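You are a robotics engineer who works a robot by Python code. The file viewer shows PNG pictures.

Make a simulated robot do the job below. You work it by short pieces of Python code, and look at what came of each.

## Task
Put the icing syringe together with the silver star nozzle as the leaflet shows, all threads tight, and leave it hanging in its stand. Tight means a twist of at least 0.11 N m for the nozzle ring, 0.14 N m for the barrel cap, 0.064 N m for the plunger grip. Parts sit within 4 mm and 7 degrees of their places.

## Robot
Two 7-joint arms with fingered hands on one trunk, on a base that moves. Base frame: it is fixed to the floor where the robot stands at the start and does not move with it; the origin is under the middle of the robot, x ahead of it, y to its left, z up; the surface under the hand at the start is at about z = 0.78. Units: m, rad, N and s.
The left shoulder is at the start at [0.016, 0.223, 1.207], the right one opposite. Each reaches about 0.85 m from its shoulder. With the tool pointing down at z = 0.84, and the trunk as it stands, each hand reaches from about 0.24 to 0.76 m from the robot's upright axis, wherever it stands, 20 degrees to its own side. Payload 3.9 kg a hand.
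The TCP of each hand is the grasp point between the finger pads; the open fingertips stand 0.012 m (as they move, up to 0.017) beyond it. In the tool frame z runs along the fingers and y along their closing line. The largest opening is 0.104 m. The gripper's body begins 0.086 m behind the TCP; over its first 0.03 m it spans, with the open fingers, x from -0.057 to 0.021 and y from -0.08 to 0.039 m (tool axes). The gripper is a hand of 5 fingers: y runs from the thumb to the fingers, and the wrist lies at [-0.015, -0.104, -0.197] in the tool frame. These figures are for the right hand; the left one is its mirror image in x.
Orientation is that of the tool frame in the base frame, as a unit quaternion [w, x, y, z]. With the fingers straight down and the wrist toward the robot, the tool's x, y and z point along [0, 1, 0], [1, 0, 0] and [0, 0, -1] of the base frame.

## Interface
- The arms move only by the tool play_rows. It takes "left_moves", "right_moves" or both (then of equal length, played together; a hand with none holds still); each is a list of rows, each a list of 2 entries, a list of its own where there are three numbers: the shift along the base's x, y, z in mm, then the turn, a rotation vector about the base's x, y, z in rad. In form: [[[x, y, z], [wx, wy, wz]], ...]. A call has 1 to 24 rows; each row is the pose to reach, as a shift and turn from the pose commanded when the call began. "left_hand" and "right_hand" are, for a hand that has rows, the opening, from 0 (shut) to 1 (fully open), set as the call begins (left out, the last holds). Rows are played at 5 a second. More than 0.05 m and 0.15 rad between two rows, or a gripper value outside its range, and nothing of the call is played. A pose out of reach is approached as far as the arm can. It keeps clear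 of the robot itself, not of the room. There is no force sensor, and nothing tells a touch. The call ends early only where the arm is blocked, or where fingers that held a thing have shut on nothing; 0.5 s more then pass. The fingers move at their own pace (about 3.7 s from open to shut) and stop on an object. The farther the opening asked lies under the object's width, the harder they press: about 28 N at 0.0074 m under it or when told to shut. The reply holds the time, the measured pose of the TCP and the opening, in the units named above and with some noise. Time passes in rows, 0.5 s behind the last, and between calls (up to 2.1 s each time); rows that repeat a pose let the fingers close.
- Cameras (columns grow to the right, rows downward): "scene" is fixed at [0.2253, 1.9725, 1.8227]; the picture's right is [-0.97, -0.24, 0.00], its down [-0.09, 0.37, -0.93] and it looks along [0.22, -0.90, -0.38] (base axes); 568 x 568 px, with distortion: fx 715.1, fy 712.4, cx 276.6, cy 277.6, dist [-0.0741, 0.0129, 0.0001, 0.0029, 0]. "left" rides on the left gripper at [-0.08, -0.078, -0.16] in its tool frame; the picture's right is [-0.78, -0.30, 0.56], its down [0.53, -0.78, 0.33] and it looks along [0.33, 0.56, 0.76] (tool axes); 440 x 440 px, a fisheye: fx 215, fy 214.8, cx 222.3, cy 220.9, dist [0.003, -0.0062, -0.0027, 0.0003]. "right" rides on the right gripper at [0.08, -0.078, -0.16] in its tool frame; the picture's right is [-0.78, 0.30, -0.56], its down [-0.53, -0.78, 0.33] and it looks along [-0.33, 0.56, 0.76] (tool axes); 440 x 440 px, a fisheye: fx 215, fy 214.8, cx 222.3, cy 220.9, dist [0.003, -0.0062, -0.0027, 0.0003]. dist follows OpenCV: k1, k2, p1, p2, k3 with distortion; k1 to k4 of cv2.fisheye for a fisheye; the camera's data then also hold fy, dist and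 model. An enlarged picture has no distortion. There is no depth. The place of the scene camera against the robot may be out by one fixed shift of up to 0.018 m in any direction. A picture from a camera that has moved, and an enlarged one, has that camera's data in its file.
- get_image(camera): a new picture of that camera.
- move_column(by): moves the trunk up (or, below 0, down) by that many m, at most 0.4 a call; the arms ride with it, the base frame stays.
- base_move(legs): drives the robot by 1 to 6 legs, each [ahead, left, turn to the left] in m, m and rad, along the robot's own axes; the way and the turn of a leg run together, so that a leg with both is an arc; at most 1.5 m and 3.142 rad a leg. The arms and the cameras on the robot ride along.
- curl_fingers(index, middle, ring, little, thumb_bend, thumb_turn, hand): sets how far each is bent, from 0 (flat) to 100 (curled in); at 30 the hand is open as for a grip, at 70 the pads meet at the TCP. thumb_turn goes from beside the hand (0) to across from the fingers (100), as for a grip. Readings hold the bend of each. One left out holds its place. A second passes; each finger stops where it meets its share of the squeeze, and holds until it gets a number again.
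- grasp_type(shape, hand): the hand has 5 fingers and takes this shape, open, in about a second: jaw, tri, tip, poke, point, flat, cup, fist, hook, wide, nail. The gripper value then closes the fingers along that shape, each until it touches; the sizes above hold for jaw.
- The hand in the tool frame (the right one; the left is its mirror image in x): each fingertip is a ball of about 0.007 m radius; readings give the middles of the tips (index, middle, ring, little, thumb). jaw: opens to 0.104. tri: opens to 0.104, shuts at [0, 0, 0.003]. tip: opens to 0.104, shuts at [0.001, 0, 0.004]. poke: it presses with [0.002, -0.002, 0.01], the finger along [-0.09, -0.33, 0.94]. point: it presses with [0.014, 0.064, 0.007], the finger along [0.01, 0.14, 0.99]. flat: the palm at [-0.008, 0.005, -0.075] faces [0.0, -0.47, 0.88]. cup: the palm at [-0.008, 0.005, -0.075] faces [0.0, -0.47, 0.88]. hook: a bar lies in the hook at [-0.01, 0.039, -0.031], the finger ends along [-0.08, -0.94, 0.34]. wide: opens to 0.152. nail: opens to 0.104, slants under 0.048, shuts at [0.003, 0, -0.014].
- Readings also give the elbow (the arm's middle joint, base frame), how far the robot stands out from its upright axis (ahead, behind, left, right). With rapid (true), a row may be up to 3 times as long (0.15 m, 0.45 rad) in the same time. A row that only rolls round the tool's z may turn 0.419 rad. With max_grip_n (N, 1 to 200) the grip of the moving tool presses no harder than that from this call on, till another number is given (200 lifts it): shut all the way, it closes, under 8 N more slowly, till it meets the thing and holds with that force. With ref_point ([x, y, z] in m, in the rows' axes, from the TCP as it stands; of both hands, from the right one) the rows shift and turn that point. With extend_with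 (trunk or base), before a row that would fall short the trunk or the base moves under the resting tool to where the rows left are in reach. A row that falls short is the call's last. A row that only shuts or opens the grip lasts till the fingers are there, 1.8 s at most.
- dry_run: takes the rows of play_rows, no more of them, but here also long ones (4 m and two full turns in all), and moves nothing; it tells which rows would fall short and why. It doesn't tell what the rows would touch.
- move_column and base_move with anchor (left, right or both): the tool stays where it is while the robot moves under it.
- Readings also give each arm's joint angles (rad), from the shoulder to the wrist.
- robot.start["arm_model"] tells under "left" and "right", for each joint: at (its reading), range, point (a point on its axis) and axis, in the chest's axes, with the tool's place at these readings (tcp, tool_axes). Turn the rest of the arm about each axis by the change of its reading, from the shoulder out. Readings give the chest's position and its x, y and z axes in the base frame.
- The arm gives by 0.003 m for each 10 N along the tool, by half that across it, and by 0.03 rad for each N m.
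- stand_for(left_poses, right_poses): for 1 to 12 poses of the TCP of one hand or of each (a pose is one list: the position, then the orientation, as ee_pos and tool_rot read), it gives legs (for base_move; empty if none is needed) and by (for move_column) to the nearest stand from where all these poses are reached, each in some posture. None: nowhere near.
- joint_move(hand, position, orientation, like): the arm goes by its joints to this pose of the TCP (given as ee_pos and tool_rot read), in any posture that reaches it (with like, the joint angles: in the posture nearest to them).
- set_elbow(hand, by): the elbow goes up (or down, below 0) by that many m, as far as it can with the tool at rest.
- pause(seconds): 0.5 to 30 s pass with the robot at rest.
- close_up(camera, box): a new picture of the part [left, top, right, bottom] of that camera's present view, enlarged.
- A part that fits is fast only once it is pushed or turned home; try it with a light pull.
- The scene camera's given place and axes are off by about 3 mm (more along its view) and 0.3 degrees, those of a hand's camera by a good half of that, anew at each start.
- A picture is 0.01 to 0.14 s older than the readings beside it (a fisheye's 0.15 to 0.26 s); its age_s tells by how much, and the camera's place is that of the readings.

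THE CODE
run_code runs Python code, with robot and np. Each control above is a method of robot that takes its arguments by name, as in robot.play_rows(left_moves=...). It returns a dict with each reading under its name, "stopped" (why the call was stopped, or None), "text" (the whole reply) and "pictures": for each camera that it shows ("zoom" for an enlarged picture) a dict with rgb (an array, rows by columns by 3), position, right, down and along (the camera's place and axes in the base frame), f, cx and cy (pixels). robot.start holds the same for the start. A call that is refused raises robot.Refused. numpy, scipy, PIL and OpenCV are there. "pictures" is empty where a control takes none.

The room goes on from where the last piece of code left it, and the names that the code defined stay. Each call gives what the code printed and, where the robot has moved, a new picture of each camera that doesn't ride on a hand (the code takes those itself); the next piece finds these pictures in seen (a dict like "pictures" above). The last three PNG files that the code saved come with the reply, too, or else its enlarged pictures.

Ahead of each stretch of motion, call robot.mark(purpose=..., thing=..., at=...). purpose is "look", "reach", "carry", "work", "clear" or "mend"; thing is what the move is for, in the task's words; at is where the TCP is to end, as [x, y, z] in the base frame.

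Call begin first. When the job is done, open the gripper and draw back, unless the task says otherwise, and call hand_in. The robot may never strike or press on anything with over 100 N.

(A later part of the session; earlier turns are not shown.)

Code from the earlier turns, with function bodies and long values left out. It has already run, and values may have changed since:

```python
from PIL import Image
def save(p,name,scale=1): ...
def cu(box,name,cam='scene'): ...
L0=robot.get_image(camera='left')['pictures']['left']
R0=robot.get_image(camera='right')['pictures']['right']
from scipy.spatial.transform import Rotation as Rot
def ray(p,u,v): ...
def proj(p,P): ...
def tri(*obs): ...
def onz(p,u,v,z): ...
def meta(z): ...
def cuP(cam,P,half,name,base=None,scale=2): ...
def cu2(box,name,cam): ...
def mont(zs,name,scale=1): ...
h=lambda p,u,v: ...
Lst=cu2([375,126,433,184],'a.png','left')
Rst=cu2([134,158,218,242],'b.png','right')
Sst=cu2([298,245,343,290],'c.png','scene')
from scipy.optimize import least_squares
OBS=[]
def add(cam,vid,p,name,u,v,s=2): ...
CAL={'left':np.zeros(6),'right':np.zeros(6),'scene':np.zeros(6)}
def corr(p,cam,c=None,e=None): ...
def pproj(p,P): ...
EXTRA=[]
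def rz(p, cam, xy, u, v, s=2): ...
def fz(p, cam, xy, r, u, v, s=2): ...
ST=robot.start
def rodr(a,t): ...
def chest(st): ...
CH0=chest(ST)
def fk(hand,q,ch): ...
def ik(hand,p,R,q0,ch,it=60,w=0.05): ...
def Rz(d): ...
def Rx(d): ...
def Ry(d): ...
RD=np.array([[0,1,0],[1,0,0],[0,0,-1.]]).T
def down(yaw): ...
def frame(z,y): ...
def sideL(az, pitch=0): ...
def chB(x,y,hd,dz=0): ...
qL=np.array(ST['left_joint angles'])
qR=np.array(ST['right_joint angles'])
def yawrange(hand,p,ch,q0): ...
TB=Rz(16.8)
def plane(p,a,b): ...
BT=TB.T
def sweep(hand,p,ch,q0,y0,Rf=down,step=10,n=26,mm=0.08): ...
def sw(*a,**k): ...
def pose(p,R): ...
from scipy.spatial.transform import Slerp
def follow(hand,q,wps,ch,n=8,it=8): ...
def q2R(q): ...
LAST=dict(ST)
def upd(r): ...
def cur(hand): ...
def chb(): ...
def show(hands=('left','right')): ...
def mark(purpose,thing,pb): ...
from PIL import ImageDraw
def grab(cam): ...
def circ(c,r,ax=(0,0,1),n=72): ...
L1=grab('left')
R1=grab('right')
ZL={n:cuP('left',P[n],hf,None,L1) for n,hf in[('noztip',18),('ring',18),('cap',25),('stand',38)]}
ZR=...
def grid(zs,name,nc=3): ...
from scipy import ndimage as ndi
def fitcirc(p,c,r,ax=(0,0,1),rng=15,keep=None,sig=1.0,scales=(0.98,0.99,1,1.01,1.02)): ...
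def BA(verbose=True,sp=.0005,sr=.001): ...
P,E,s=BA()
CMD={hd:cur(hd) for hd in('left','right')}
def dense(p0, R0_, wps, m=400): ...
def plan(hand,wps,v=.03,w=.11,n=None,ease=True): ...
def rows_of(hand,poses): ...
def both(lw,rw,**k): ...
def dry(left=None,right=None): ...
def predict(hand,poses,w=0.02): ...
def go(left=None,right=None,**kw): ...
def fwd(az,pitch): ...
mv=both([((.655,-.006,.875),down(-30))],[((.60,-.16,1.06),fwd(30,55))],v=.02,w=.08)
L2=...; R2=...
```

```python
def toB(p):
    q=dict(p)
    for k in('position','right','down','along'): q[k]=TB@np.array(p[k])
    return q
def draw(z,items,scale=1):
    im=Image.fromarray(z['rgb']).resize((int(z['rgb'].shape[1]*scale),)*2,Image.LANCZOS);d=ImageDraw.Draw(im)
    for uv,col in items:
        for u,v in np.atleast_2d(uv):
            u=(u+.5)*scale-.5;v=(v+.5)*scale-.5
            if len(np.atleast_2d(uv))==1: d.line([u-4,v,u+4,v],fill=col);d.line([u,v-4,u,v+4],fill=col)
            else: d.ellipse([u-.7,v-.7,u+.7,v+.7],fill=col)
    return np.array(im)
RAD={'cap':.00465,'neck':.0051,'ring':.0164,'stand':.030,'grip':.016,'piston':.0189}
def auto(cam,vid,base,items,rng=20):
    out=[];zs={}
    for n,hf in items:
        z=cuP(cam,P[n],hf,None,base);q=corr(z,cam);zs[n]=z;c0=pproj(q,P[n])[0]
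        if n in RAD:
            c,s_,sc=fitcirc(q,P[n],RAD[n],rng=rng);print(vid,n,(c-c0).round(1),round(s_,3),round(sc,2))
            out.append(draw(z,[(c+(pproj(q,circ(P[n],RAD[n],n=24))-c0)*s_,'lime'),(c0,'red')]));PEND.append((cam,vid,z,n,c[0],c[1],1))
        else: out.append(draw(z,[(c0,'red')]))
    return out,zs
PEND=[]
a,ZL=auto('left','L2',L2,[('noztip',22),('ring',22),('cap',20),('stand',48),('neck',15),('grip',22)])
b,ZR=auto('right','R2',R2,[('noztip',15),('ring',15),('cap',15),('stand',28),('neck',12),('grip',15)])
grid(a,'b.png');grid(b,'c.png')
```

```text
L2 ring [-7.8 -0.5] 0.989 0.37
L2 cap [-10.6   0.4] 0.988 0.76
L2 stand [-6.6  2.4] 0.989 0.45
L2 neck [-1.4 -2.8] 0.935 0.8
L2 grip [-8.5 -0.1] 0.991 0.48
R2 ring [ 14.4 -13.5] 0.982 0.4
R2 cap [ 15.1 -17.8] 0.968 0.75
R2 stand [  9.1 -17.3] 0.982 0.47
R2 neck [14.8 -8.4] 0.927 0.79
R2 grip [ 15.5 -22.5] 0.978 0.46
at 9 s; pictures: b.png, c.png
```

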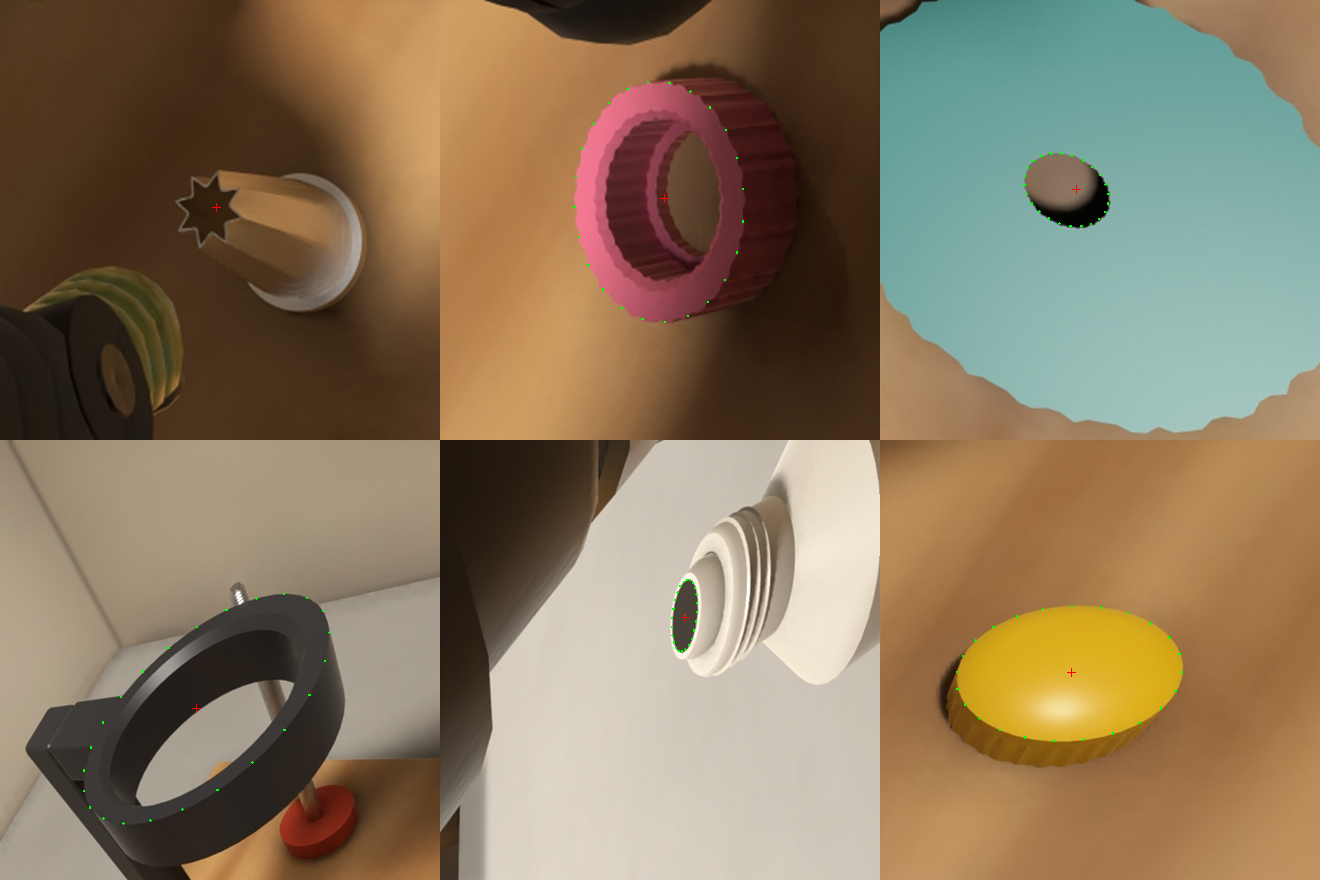

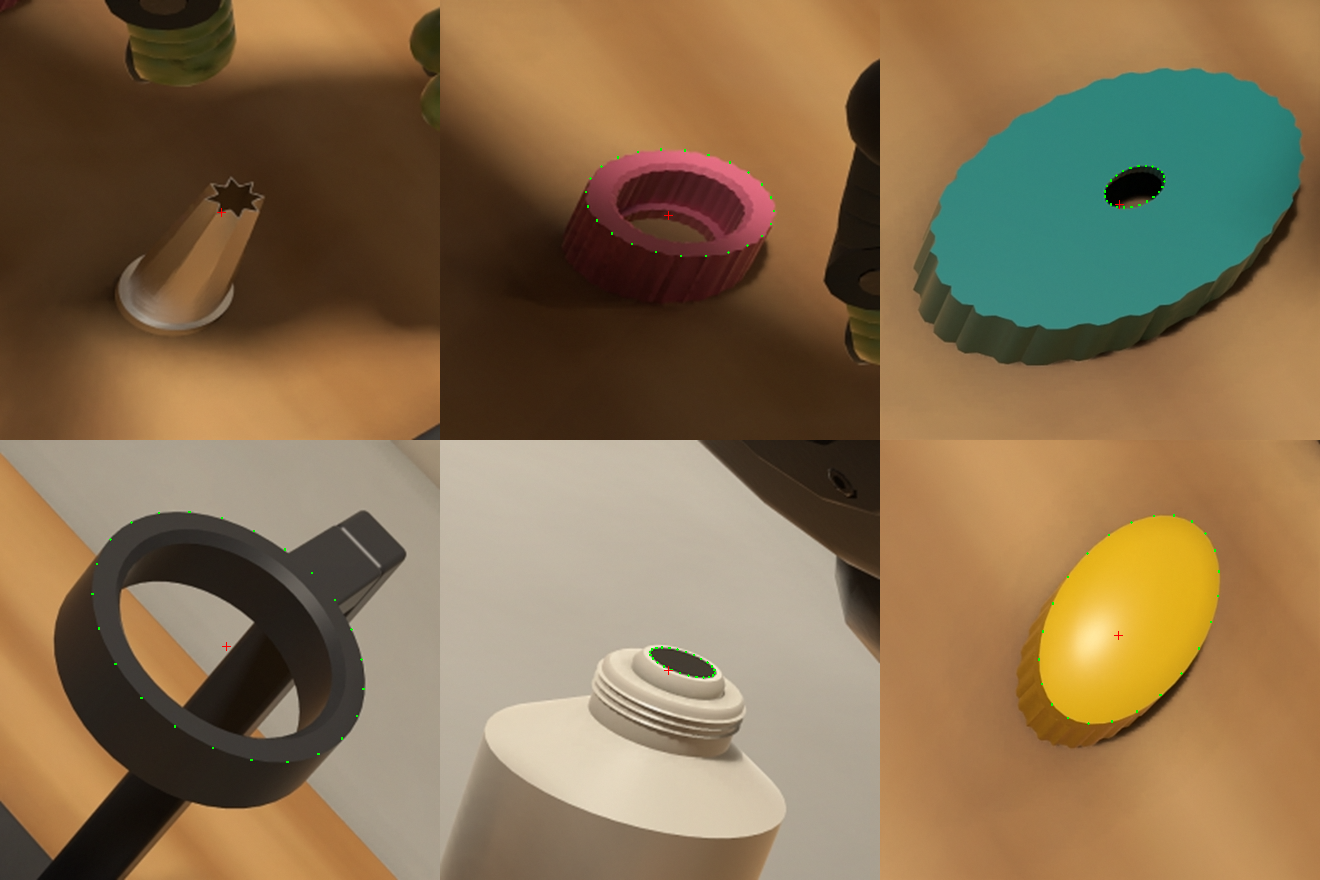

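```python
for a in PEND: add(*a)
PEND.clear()
add('left','L2',ZL['noztip'],'noztip',207.7,208.7,1);add('right','R2',ZR['noztip'],'noztip',235,197,1)
r=robot.get_image(camera='right');print(r['text']);print(meta(r['pictures']['right']));print(meta(ZR['cap']));print(meta(R2))
def camintool(p,hand,st=None):
    st=st or LAST;R=q2R(st[hand+'_tool_rot']);A=np.stack([p['right'],p['down'],p['along']],1)
    return (R.T@(p['position']-np.array(st[hand+'_ee_pos']))*1000).round(1),Rot.from_matrix(R.T@A).as_rotvec().round(4)
print(camintool(R2,'right'),camintool(R0,'right',ST),camintool(L2,'left'),camintool(L0,'left',ST))
P,E,s=BA(sp=.001,sr=.002)
```

```text
taken
{'position': array([ 0.3586, -0.2812,  1.1479]), 'right': array([ 0.0935, -0.7753,  0.6247]), 'down': array([-0.3106, -0.6189, -0.7215]), 'along': array([ 0.946 , -0.1266, -0.2987]), 'f': 215.0, 'cx': 222.3, 'cy': 220.9, 'fy': 214.8, 'dist': array([ 0.003 , -0.0062, -0.0027,  0.0003]), 'model': 'fisheye', 'age_s': 0.24}
{'position': array([ 0.3586, -0.2812,  1.1479]), 'right': array([ 0.0935, -0.7753,  0.6247]), 'down': array([-0.3106, -0.6189, -0.7215]), 'along': array([ 0.946 , -0.1266, -0.2987]), 'f': 1065.2, 'cx': 1435.3, 'cy': -435.6, 'age_s': 0.24}
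{'position': array([ 0.3586, -0.2812,  1.1479]), 'right': array([ 0.0935, -0.7753,  0.6247]), 'down': array([-0.3106, -0.6189, -0.7215]), 'along': array([ 0.946 , -0.1266, -0.2987]), 'f': 215.0, 'cx': 222.3, 'cy': 220.9, 'fy': 214.8, 'dist': array([ 0.003 , -0.0062, -0.0027,  0.0003]), 'model': 'fisheye', 'age_s': 0.24}
(array([  81.7,  -77.1, -161.7]), array([-0.6725,  0.6728,  2.5045])) (array([  80.3,  -78.2, -160.7]), array([-0.6734,  0.6719,  2.5063])) (array([ -79.1,  -75.6, -161.9]), array([-0.6747, -0.6715, -2.5095])) (array([ -82.1,  -78.3, -160.6]), array([-0.6716, -0.6702, -2.505 ]))
cost 21.3 86 odo [-0.086  -0.9717 -0.9621] maxres 1.6
left [-0.69  0.81  0.04 -1.2  -0.44  0.51]
right [ 0.57 -0.09 -1.02 -1.77  1.5   2.04]
scene [13.53  3.44 12.25 -2.26 -0.29 -1.12]
basec1 [ 0.6017 -0.0632  0.8043] [1.1 1.1 1.5]
blue [0.5449 0.089  0.827 ] [1.1 1.2 1.4]
cap [ 0.5485 -0.0361  0.8101] [1.  1.  1.4]
grip [ 0.5516 -0.1682  0.8081] [1.  1.1 1.5]
neck [0.6421 0.2142 0.9088] [1.2 1.3 1.3]
noztip [ 0.6561 -0.0039  0.8271] [1.1 1.  1.4]
piston [ 0.7286 -0.2227  0.8073] [1.2 1.3 1.6]
post1 [ 0.7175 -0.1138  0.9592] [1.2 1.1 1.2]
post2 [ 0.717  -0.1277  0.9598] [1.2 1.1 1.2]
purple [0.5444 0.2083 0.827 ] [1.1 1.3 1.4]
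ring [0.662  0.0934 0.81  ] [1.2 1.1 1.5]
rodtip [ 0.7284 -0.2227  0.9204] [1.2 1.3 1.3]
shoulder [0.642  0.2141 0.8805] [1.2 1.3 1.3]
stand [ 0.6546 -0.1206  0.9605] [1.1 1.  1.1]
{'L0': [-0.8, 0.4, -1.0, -0.3, -0.4, -0.4], 'L1': [-0.1, -0.0, 1.2, -0.3, -0.3, 0.2], 'L2': [0.5, 0.2, -0.1, -0.6, 0.2, 0.7], 'R0': [1.1, -0.6, -0.3, -0.1, 1.7, 0.8], 'R1': [-0.3, -0.6, 0.1, -0.6, 0.3, 0.5], 'R2': [-0.4, 1.2, -0.5, -1.1, -0.6, 0.8]}
at 9 s; pictures: none, as the robot has not moved
```

```python
MNT={'left':(np.array([-.08,-.078,-.16]),Rot.from_rotvec([-0.673,-0.671,-2.506]).as_matrix()),'right':(np.array([.08,-.078,-.16]),Rot.from_rotvec([-0.673,0.671,2.506]).as_matrix())}
def camR(p): return Rot.from_matrix(np.stack([p['right'],p['down'],p['along']],1)).as_matrix()
def tool_from_cam(p,hand,e=None):
    q=corr(p,hand,np.zeros(6),e);R=camR(q)@MNT[hand][1].T
    return TB@(q['position']-R@MNT[hand][0]),TB@R
for nm,p,hd in[('L0',L0,'left'),('L1',L1,'left'),('L2',L2,'left'),('R0',R0,'right'),('R1',R1,'right'),('R2',R2,'right')]:
    print(nm,tool_from_cam(p,hd)[0],tool_from_cam(p,hd,E[nm])[0])
print('read',TB@np.array(ST['left_ee_pos']),cur('left')[0],TB@np.array(ST['right_ee_pos']),cur('right')[0])
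print('fk',TB@fk('left',qL,CH0)[0],fk('left',np.array(LAST['left_joint angles']),chb())[0],TB@fk('right',qR,CH0)[0],fk('right',np.array(LAST['right_joint angles']),chb())[0])
Pb={n:TB@P[n] for n in P}
tp,tR=tool_from_cam(L2,'left',E['L2'])
def balls(q,hand,T,col='cyan',idx=(0,1,4)):
    o=[]
    for i in idx:
        c=T[0]+T[1]@np.array(LAST[hand+'_fingertips'][i]);o.append((pproj(q,circ(c,.007,c-q['position'],24)),col))
    return o
za=cuP('left',BT@tp,55,None,L2);zb=cuP('right',BT@tp,32,None,R2)
qa=toB(corr(za,'left',e=E['L2']));qb=toB(corr(zb,'right',e=E['R2']))
mont([draw(za,balls(qa,'left',(tp,tR))+balls(qa,'left',cur('left'),'red'),2),draw(zb,balls(qb,'left',(tp,tR))+balls(qb,'left',cur('left'),'red'),2)],'a.png')
print('nozzle in tool',tR.T@(Pb['noztip']-tp)*1000)
```

```text
L0 [0.5257 0.1291 1.128 ] [0.5249 0.1295 1.1292]
L1 [0.6374 0.0562 1.0301] [0.6381 0.0567 1.0294]
L2 [ 0.6571 -0.0042  0.8751] [ 0.6566 -0.0042  0.8748]
R0 [ 0.5553 -0.2364  1.0934] [ 0.5562 -0.2368  1.0947]
R1 [ 0.5028 -0.2869  0.9943] [ 0.5033 -0.2865  0.9943]
R2 [ 0.6    -0.1578  1.0627] [ 0.5991 -0.1584  1.0615]
read [0.5254 0.1314 1.1275] [ 0.6546 -0.0041  0.8732] [ 0.5555 -0.2366  1.0927] [ 0.6009 -0.1593  1.0606]
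fk [0.5225 0.132  1.1291] [ 0.653  -0.0019  0.8763] [ 0.555  -0.2364  1.0953] [ 0.5976 -0.1559  1.0627]
nozzle in tool [-0.0003 -0.6223 47.7292]
at 9 s; pictures: a.png
```

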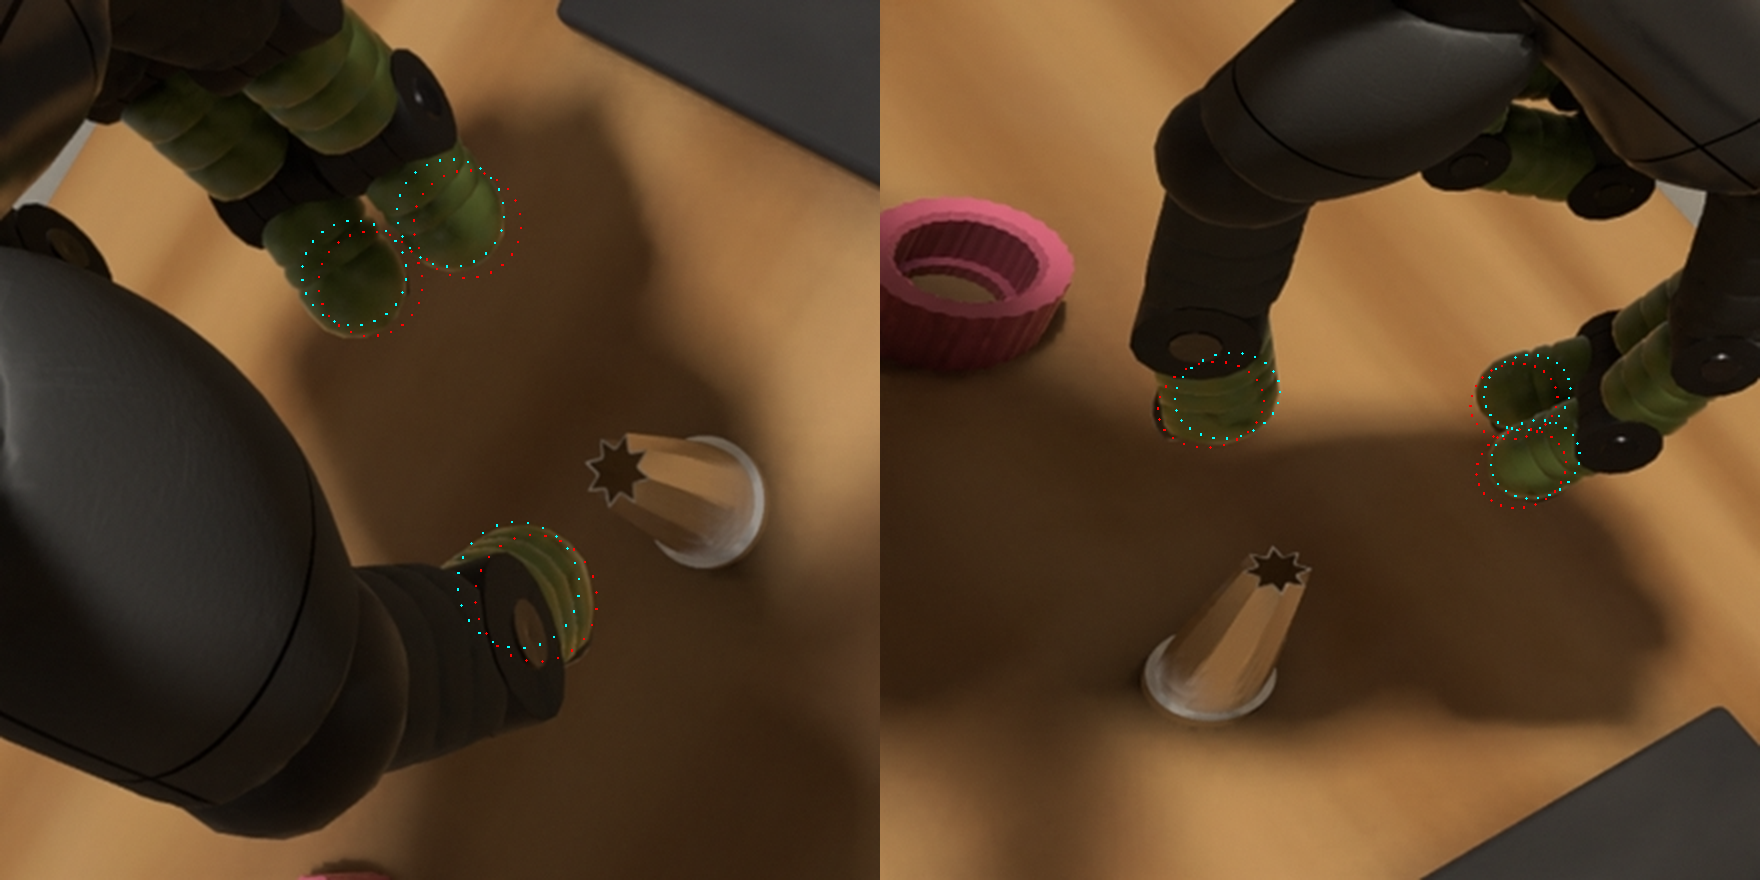

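```python
tgt=CMD['left'][0]+tR@np.array([.0006,-.0021,.0600])
go(left=plan('left',[(tgt,None)],v=.015),left_hand=0.24)
def look(hand,n=1):
    p=grab(hand);return p,tool_from_cam(p,hand)
L3,T=look('left');R3,TR=look('right');print(T[0],CMD['left'][0],TR[0]);show(['left'])
za=cuP('left',BT@T[0],40,None,L3);zb=cuP('right',BT@T[0],22,None,R3)
qa=toB(corr(za,'left'));qb=toB(corr(zb,'right',e=E['R2']))
mont([draw(za,balls(qa,'left',T)+[(pproj(qa,Pb['noztip']),'red')],1.5),draw(zb,balls(qb,'left',T)+[(pproj(qb,Pb['noztip']),'red')],1.5)],'a.png')
```

```text
left meas-cmd [-0.   0.3 -0.4] [ 1.2 -1.6  5.9] w 0.0252
["left joints allow a turn about the tool's z of: [1.571, -1.396]"]
[ 0.6543 -0.0059  0.8159] [ 0.6535 -0.0044  0.815 ] [ 0.5999 -0.158   1.0627]
t 11.1 stopped None base [0.1553, 0.1305, -0.458] chest [0.1116 0.1689 1.105 ]
left p [ 0.6535 -0.0041  0.8146] z [ 0.002  0.001 -1.   ] y [ 0.869 -0.495  0.001] w 0.0252 elbow [0.487 0.35  0.974]
   q [1.26, 0.11, -1.269, 1.4, 0.63, -1.295, 0.867] bend [60.0, 60.0, 95.0, 96.0, 60.0, 100.0]
   tips [[-9.1, 19.4, 4.0], [7.7, 21.0, 4.4], [24.7, -7.4, -55.0], [36.3, -8.4, -62.8], [-0.3, -20.0, 2.7]]
at 11 s; pictures: scene, a.png
```

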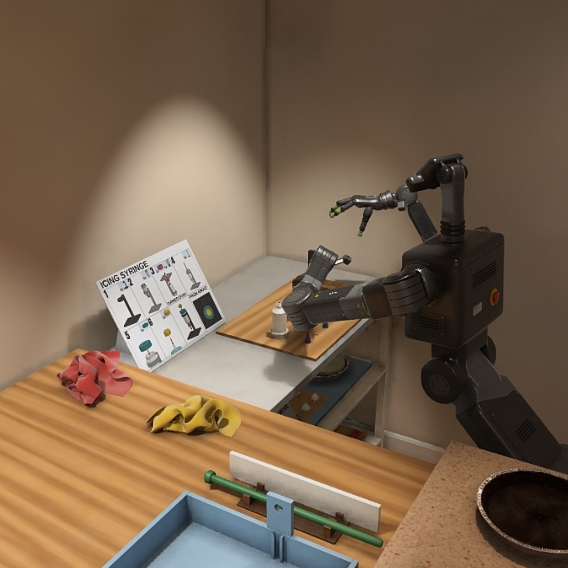

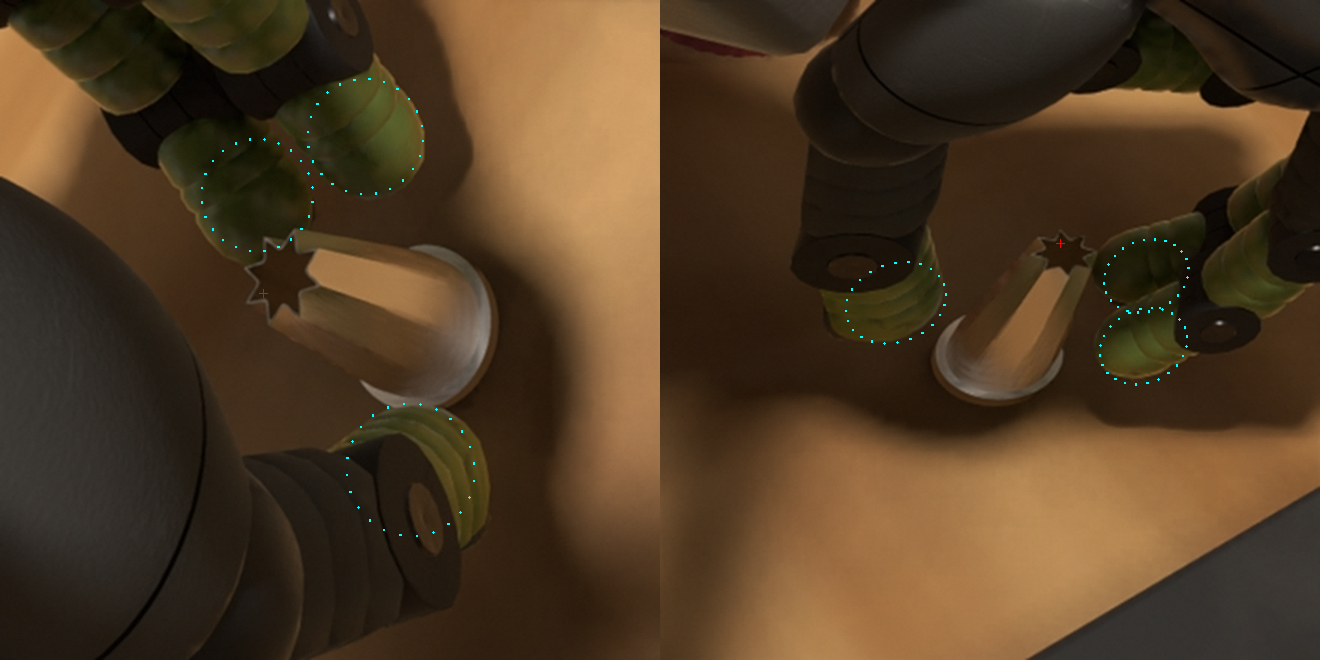

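```python
RAD.update(cap=.00458,neck=.00476,ring=.0162,stand=.0296,grip=.0158)
HF={'cap':16,'neck':14,'ring':26,'stand':55,'grip':24,'piston':20}
def locate(hand,names,base=None,extra=(),rng=30,name=None,keep=None):
    base=base or grab(hand);ob=[];ims=[]
    for n in names:
        u,v=proj(base,P[n])[0]
        if np.hypot(u-222,v-221)>222 or min(u,v)<8 or max(u,v)>432: print(n,'out of view');continue
        hf=max(14,int(215*RAD[n]/np.linalg.norm(P[n]-base['position'])*1.3+4))
        z=cuP(hand,P[n],hf,None,base);q=corr(z,hand);c0=pproj(q,P[n])[0]
        c,s_,sc=fitcirc(q,P[n],RAD[n],rng=rng)
        ims.append(draw(z,[(c+(pproj(q,circ(P[n],RAD[n],n=24))-c0)*s_,'lime'),(c0,'red')]))
        ok=abs(s_-1)<.04 and sc>.3
        print(' ',n,(c-c0).round(1),round(s_,3),round(sc,2),'' if ok else 'REJECT',end=';')
        if ok: ob.append((z,n,c))
    ob+=list(extra)
    def f(e): return np.r_[np.concatenate([pproj(corr(z,hand,e=e),P[n])[0]-c for z,n,c in ob]),e/np.array([.0012]*3+[.002]*3)]
    s=least_squares(f,np.zeros(6),x_scale=1e-3,loss='soft_l1');print('\n  e',(s.x*1000).round(1),'res',s.fun[:-6].round(1))
    if name: grid(ims,name)
    if keep:
        for z,n,c in ob: add(hand,keep,z,n,c[0],c[1],1)
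    return base,s.x,tool_from_cam(base,hand,s.x)
L3,e3,T=locate('left',['cap','ring','grip'],L3,extra=[(za,'noztip',np.array([283,275])/1.5-.17)],name='a.png',keep='L3')
print(T[0],'nozzle in tool',T[1].T@(Pb['noztip']-T[0])*1000)
```

```text
cap [  9.6 -27.8] 1.003 0.73 ;  ring [ 14.6 -18.2] 1.0 0.42 ;  grip [ 0.3 -4. ] 0.999 0.48 ;
  e [-1.9  1.6 -1.5 -0.2  0.  -1. ] res [ 0.1 -0.2  0.4 -0.   0.3  0.1 -1.6  0.6]
[ 0.6539 -0.0036  0.8175] nozzle in tool [ 0.775   2.0915 -9.5968]
at 11 s; pictures: a.png
```

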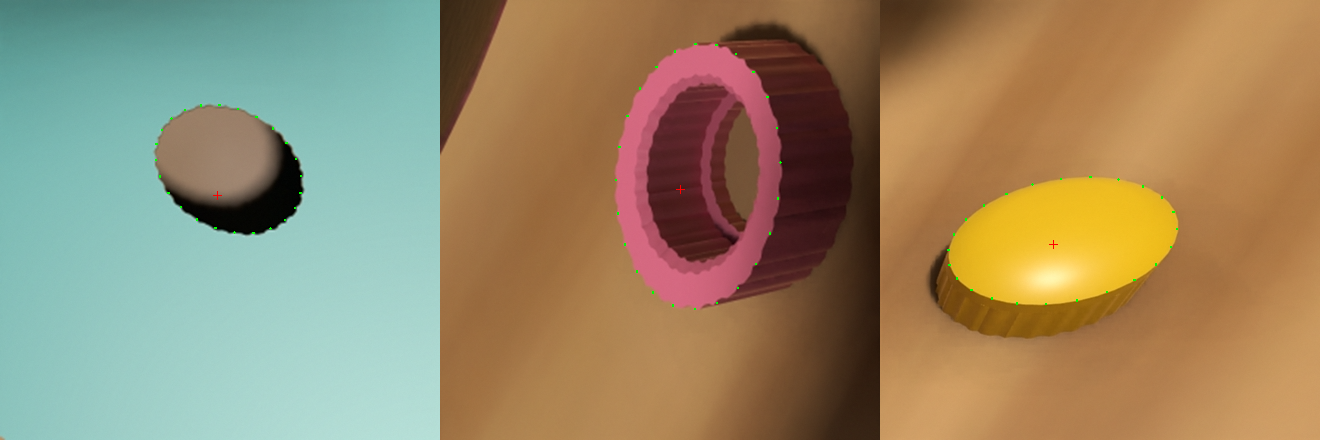

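```python
P,E,s=BA(False,sp=.0012,sr=.0015);Pb={n:TB@P[n] for n in P};print(Pb['noztip'],Pb['neck'],CAL['left']*1000)
tgt=CMD['left'][0]+T[1]@np.array([.0013,.0004,.0015])
go(left=[(tgt,CMD['left'][1])]*5,left_hand=0.0,max_grip_n=5);show(['left'])
L3,T=look('left');R3,TR=look('right')
za=cuP('left',BT@T[0],40,None,L3);zb=cuP('right',BT@T[0],22,None,R3)
mont([za,zb],'a.png',1.5)
```

```text
[ 0.6565 -0.0043  0.8261] [0.6425 0.2143 0.908 ] [-0.883   1.0379 -0.0152 -1.0965 -0.3768  0.1432]
left meas-cmd [0.1 0.3 0.9] [0.  0.  4.1] w 0.0069
["left joints allow a turn about the tool's z of: [1.571, -1.396]"]
t 12.6 stopped None base [0.1553, 0.1305, -0.458] chest [0.1115 0.1688 1.105 ]
left p [ 0.6546 -0.0032  0.8144] z [ 0.  0. -1.] y [ 0.868 -0.496  0.   ] w 0.0069 elbow [0.484 0.352 0.974]
   q [1.258, 0.113, -1.269, 1.4, 0.63, -1.29, 0.864] bend [69.0, 67.0, 98.0, 99.0, 66.0, 100.0]
   tips [[-8.4, 7.1, 4.1], [8.7, 11.4, 4.4], [24.7, -6.8, -60.3], [36.3, -7.8, -65.4], [0.2, -13.8, 3.3]]
at 13 s; pictures: scene, a.png
```

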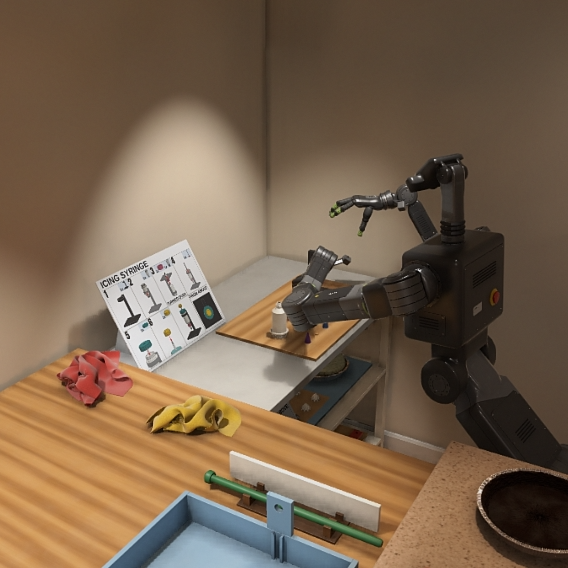

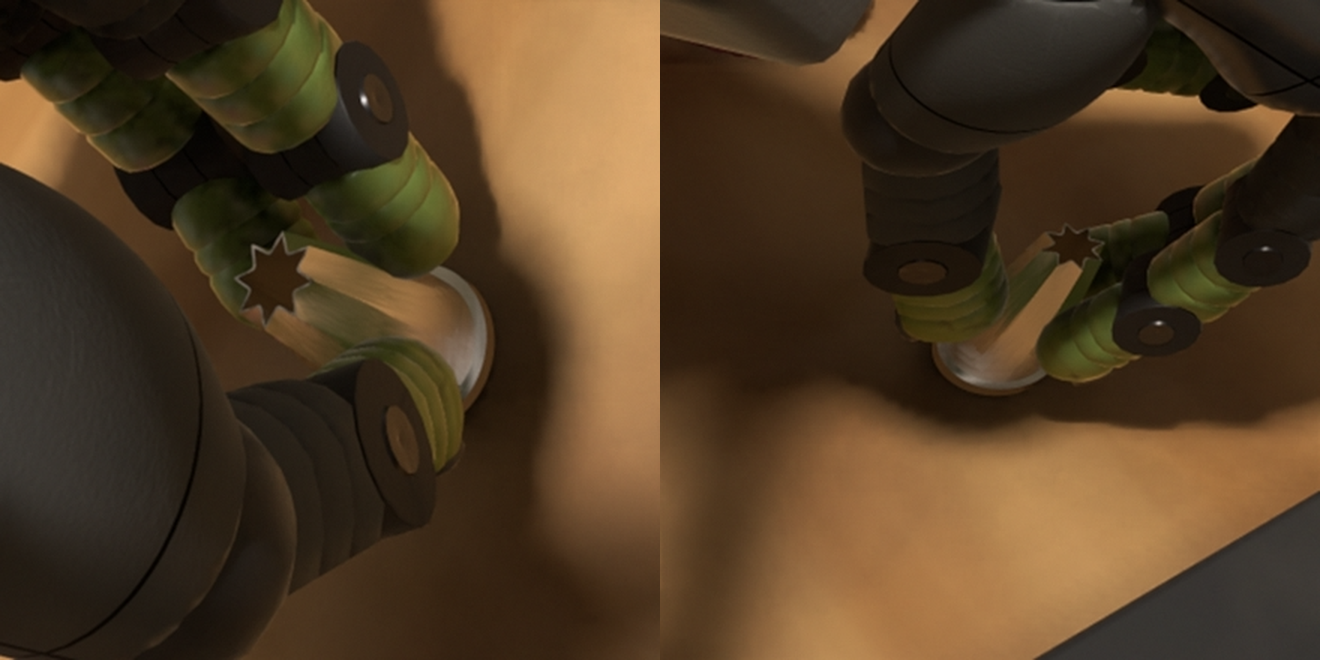

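```python
mark('carry','silver star nozzle',Pb['neck']+[0,0,.017])
p0=CMD['left'][0];nk=Pb['neck']
mv=plan('left',[(p0+[0,0,.11],down(-30)),(np.r_[nk[0],nk[1]-.06,.985],down(-35)),(np.r_[nk[:2],.975],down(-35)),(np.r_[nk[:2],.938],down(-35))],v=.02)
predict('left',mv)
if dry(left=mv):
    go(left=mv);show(['left'])
    L4,T=look('left');R4,TR=look('right')
    za=cuP('left',P['neck']+[0,0,.015],38,None,L4);zb=cuP('right',P['neck']+[0,0,.015],18,None,R4)
    mont([za,zb],'a.png',2);mont([L4,R4],'b.png',1.2)
```

```text
left n 20 err 0.0 margin 0.51 elbow min [0.46  0.35  0.978] end [0.46  0.556 1.044] wrist min [0.566 0.062 1.019] end [0.566 0.286 1.135] q [ 1.41  0.77 -1.12  1.93  1.09 -1.36  0.64]
dry: ['every row is in reach']
left meas-cmd [-0.9  1.7 -0.6] [-1.2  1.6 -0.4] w 0.0052
["left joints allow a turn about the tool's z of: [3.142, -2.618]"]
t 17.1 stopped None base [0.1553, 0.1305, -0.458] chest [0.1115 0.1712 1.1059]
left p [0.6417 0.216  0.9374] z [-0.002 -0.001 -1.   ] y [ 0.819 -0.574 -0.001] w 0.0052 elbow [0.459 0.545 1.015]
   q [1.281, 0.719, -0.949, 1.932, 1.033, -1.459, 0.579] bend [69.0, 67.0, 100.0, 100.0, 67.0, 100.0]
   tips [[-8.4, 7.1, 4.1], [8.4, 10.5, 4.1], [25.2, -4.9, -62.5], [37.2, -5.8, -69.6], [0.2, -13.8, 3.3]]
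at 17 s; pictures: scene, a.png, b.png
```

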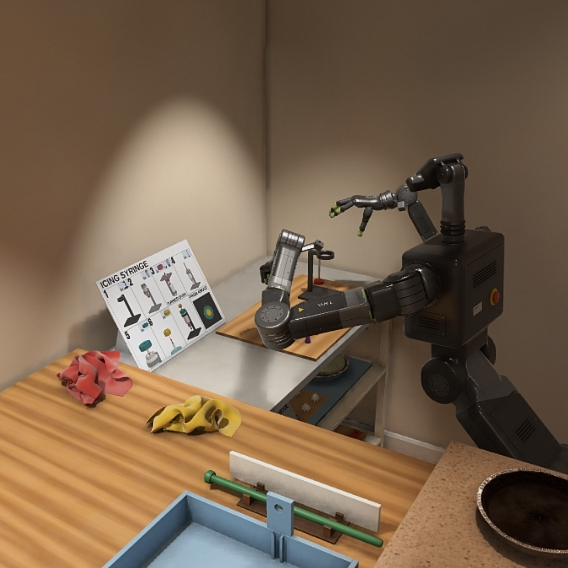

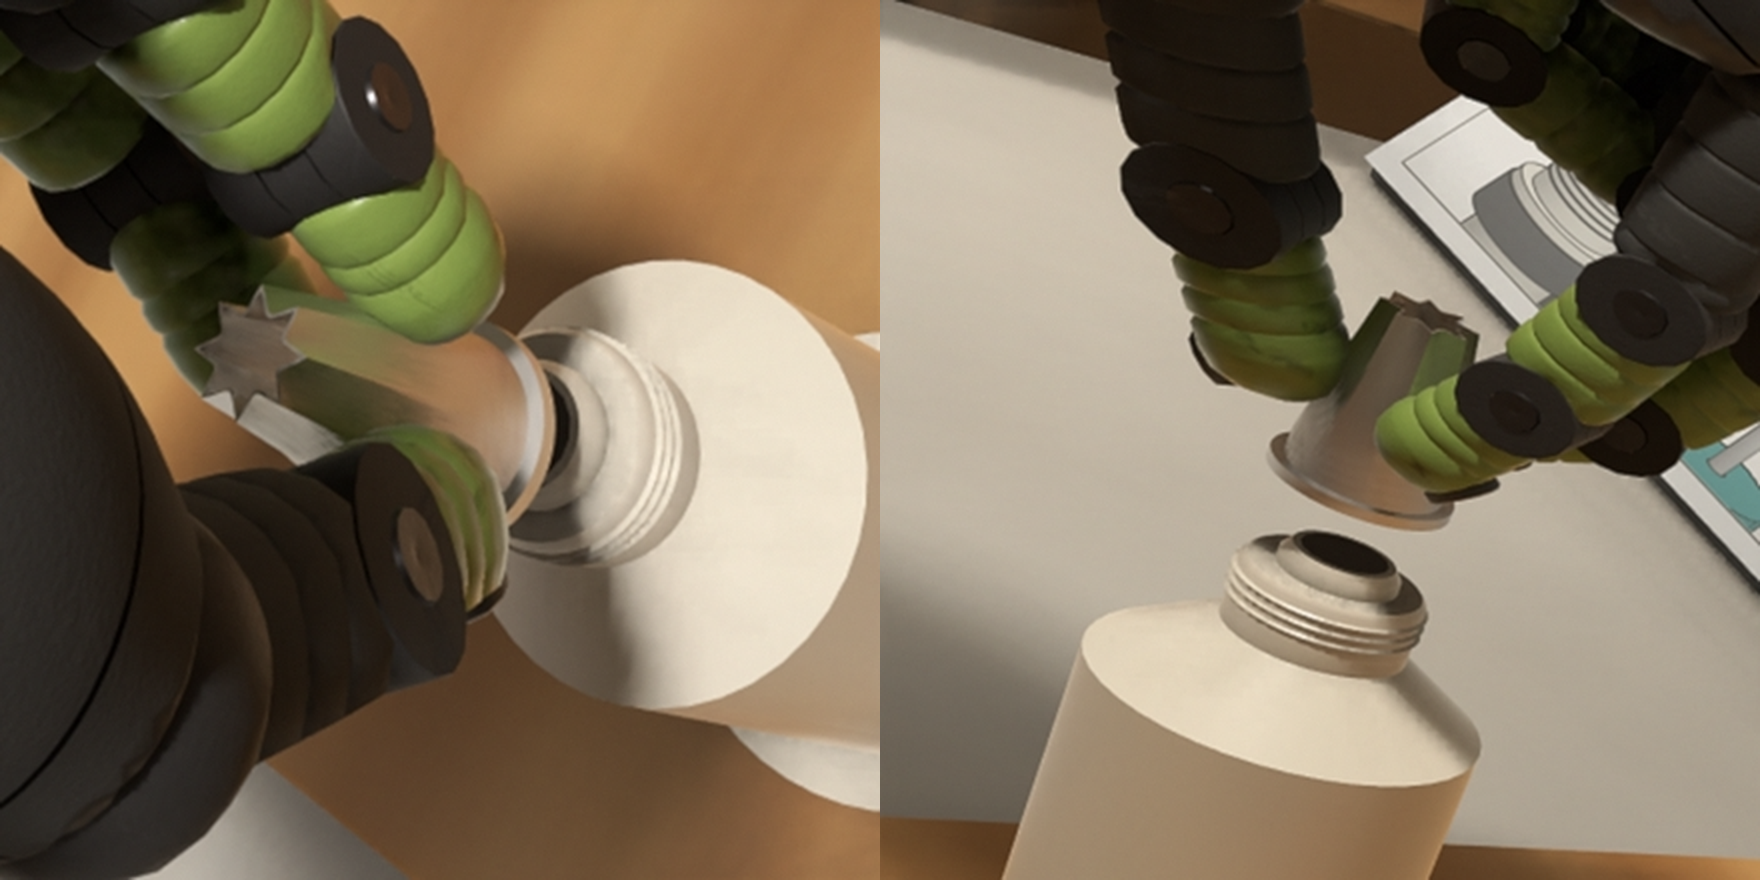

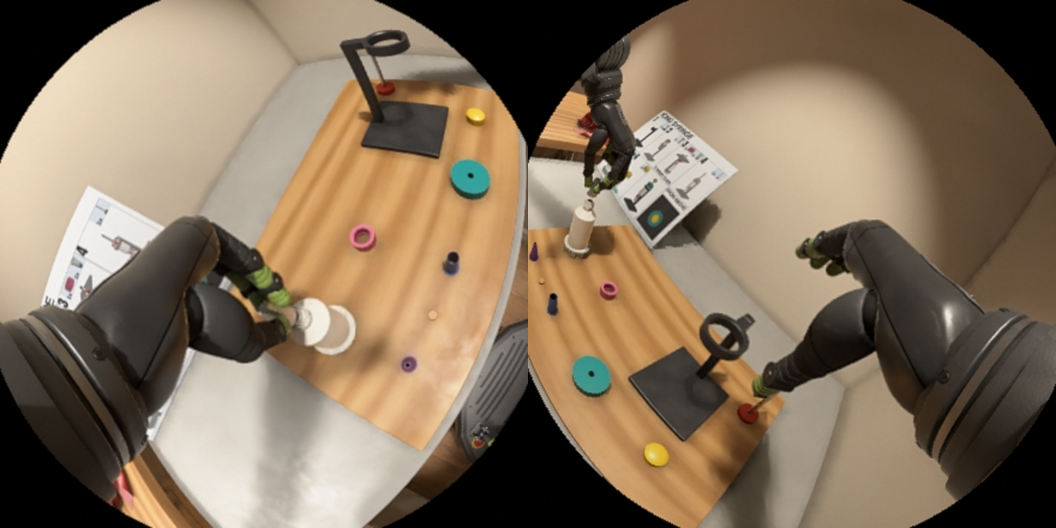

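```python
RAD['shoulder']=.0222
L4,eL,T=locate('left',['cap','ring','grip','shoulder'],L4,keep='L4')
R4,eR,TR=locate('right',['cap','ring','grip','neck','stand'],R4)
def px(pts,s=2,off=(0,0)): return (np.array(pts,float).reshape(-1,2)-off+.5)/s-.5
def polyd(uv,pts):
    a=uv;b=np.roll(uv,-1,0);d=b-a;o=[]
    for p in pts:
        t=np.clip(((p-a)*d).sum(1)/(d*d).sum(1),0,1);w=p-(a+t[:,None]*d);dist=np.linalg.norm(w,axis=1);i=dist.argmin()
        o.append(dist[i]*np.sign(d[i,0]*w[i,1]-d[i,1]*w[i,0]))
    return np.array(o)
def fitobj(obs,p0,a0=(0,0,1),sa=0.2,spos=.02):
    a0=np.array(a0,float);u=np.cross(a0,[1,0,0] if abs(a0[0])<.9 else [0,1,0]);u/=np.linalg.norm(u);v=np.cross(a0,u)
    def un(x): a=a0+x[3]*u+x[4]*v;return p0+x[:3],a/np.linalg.norm(a)
    def f(x):
        p,a=un(x);r=[]
        for q,hh,rad,pts in obs:
            if hh is None:   # points on the outline of a cylinder of radius rad
                for w in pts:
                    o,d=ray(q,*w);n=np.cross(d,a);n/=np.linalg.norm(n);r.append((abs(n@(p-o))-rad)*q['f']/((p-o)@q['along']))
            elif rad==0: r+=list(pproj(q,p+hh*a)[0]-pts[0])
            else: r+=list(polyd(pproj(q,circ(p+hh*a,rad,a,90)),pts))
        return np.r_[r,x[:3]/spos,x[3:]/sa]
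    s=least_squares(f,np.zeros(5),x_scale=[1e-3]*3+[.02]*2,loss='soft_l1');p,a=un(s.x)
    sd=np.sqrt(np.diag(np.linalg.inv(s.jac.T@s.jac)))
    print('fit',p,a.round(3),'sd',(sd[:3]*1000).round(2),sd[3:].round(3),'res',s.fun[:-5].round(1));return p,a
qa=toB(corr(za,'left',e=eL));qb=toB(corr(zb,'right',e=eR))
pn,an=fitobj([(qa,0,.0103,px([(480,322),(515,338),(540,367),(552,400),(555,435),(548,472),(530,505),(512,523)])),(qa,.0321,0,px([248.9,351.4])),
 (qb,0,.0103,px([(1266,455),(1275,478),(1305,502),(1350,521),(1400,530),(1437,528)],off=(880,0))),(qb,.0321,0,px([1430,315],off=(880,0)))],Pb['neck']+[0,0,.01])
print('base - neck',(pn-Pb['neck'])*1000,'in tool',T[1].T@(pn-T[0])*1000,T[0])
def model(q,p,a,cs,col='red',n=36): return [(pproj(q,circ(p+hh*np.array(a),r,a,n)),col) for hh,r in cs]
NOZ=[(0,.0103),(.0321,.0056)];BAR=[(0,.00476),(-.0043,.0068),(-.0283,.0222)]
mont([draw(z,model(q,pn,an,NOZ)+model(q,Pb['neck'],(0,0,1),BAR,'blue'),2) for z,q in[(za,qa),(zb,qb)]],'a.png')
```

```text
cap [0.7 0.1] 1.006 0.81 ;  ring [-0.4  0.3] 1.01 0.42 ;  grip [0.1 0.1] 1.011 0.49 ;  shoulder [-0.6 -0.4] 1.017 0.44 ;
  e [ 0.1  0.1  0.1  0.3 -0.1 -0.5] res [-0.4 -0.   0.3 -0.3  0.2  0.  -0.   0.3]
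  cap [12.4 -2.3] 0.993 0.75 ;  ring [10.6  1.5] 1.002 0.45 ;  grip [ 9.5 -4.8] 1.001 0.48 ;  neck [9.8 4.2] 1.038 0.7 ;  stand [5.3 0.1] 1.005 0.52 ;
  e [-0.5 -0.4 -1.2 -0.5 -1.1  0.7] res [ 0.1  0.2 -0.1 -0.1 -0.4 -0.1  0.   0.1  0.4 -0.2]
fit [0.6423 0.2169 0.9184] [ 0.017 -0.022  1.   ] sd [0.16 0.11 0.23] [0.006 0.009] res [-0.  -0.2 -0.2 -0.2  0.3  0.8  0.6 -0.2 -0.3 -0.1 -2.9 -0.9  0.7  0.5 -0.9 -0.3 -1.9  1.3]
base - neck [-0.2703  2.5772 10.3741] in tool [ 1.253  -1.5827 20.0703] [0.6428 0.215  0.9385]
at 17 s; pictures: a.png
```

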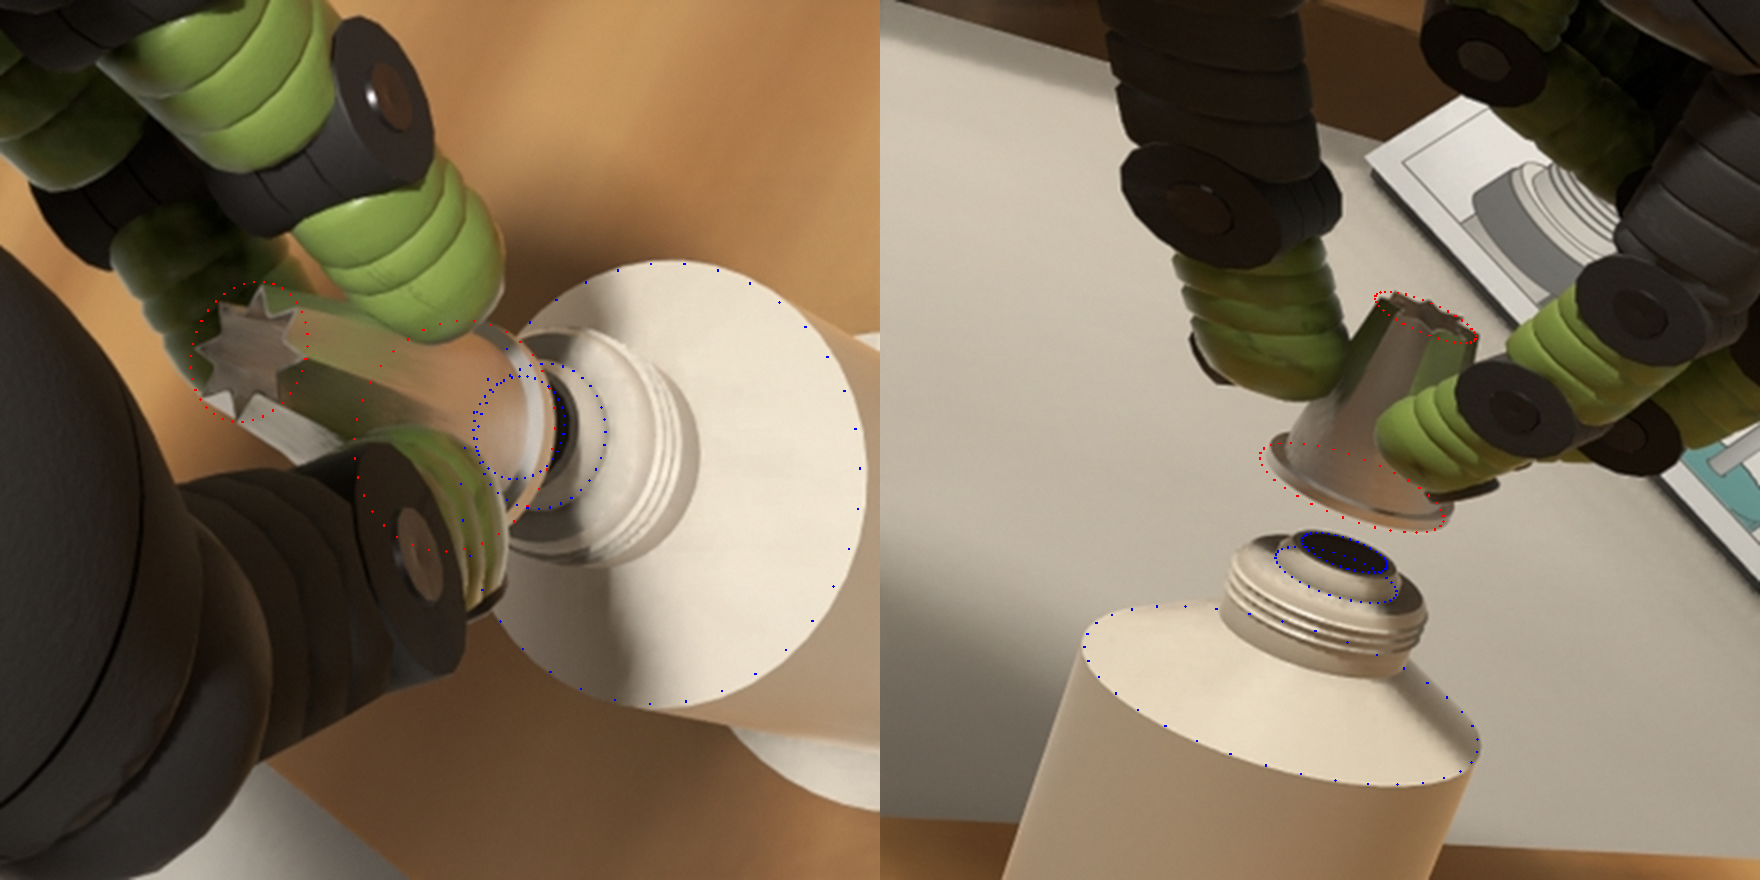

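```python
def aim(hand,T,p,a,pt,at=(0,0,1),gain=1):
    # commanded pose that takes the held point p (axis a) to pt (axis at)
    w=np.cross(a,at);Q=Rot.from_rotvec(gain*w*np.arcsin(min(1,np.linalg.norm(w)))/max(np.linalg.norm(w),1e-9)).as_matrix()
    return CMD[hand][0]+(np.array(pt)+Q@(T[0]-p)-T[0]),Q@CMD[hand][1]
pn2=pn+[.0003,-.0002,0]
g=aim('left',T,pn2,an,Pb['neck']+[0,0,.002],gain=.6)
go(left=plan('left',[g],v=.004))
L4,eL,T=locate('left',['cap','ring','grip','shoulder'])
R4,eR,TR=locate('right',['cap','ring','grip','shoulder','stand'])
za=cuP('left',P['neck']+[0,0,.01],32,None,L4);zb=cuP('right',P['neck']+[0,0,.01],14,None,R4)
qa=toB(corr(za,'left',e=eL));qb=toB(corr(zb,'right',e=eR));print(T[0])
NOZ=[(0,.0102),(.0321,.0055)]
mont([draw(z,model(q,Pb['neck']+[0,0,.002],(0,0,1),NOZ)+model(q,Pb['neck'],(0,0,1),BAR[1:],'blue'),2) for z,q in[(za,qa),(zb,qb)]],'a.png')
```

```text
left meas-cmd [-0.2  0.9 -0.6] [-3.6  2.8 -0.5] w 0.0047
["left joints allow a turn about the tool's z of: [3.316, -2.793]"]
  cap [ 7.4 -1. ] 1.005 0.82 ;  ring [5.3 0.7] 1.011 0.42 ;  grip [ 5.3 -1.9] 1.017 0.49 ;  shoulder [5.9 0.9] 1.019 0.4 ;
  e [-0.6 -0.2  0.3 -0.1 -0.9  0.3] res [-0.1  0.   0.3 -0.4 -0.1  0.2 -0.3  0.2]
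  cap [13.6 -4.4] 0.993 0.75 ;  ring [11.5  0.1] 1.0 0.45 ;  grip [10.3 -7.2] 1.0 0.48 ;  shoulder [9.9 1.9] 1.003 0.4 ;  stand [ 5.5 -1.6] 1.003 0.52 ;
  e [-0.5 -0.2 -1.4 -0.5 -1.1  0.5] res [ 0.1  0.2 -0.  -0.3 -0.5 -0.1 -0.1  0.4  0.5 -0.1]
[0.6429 0.213  0.9307]
at 18 s; pictures: scene, a.png
```

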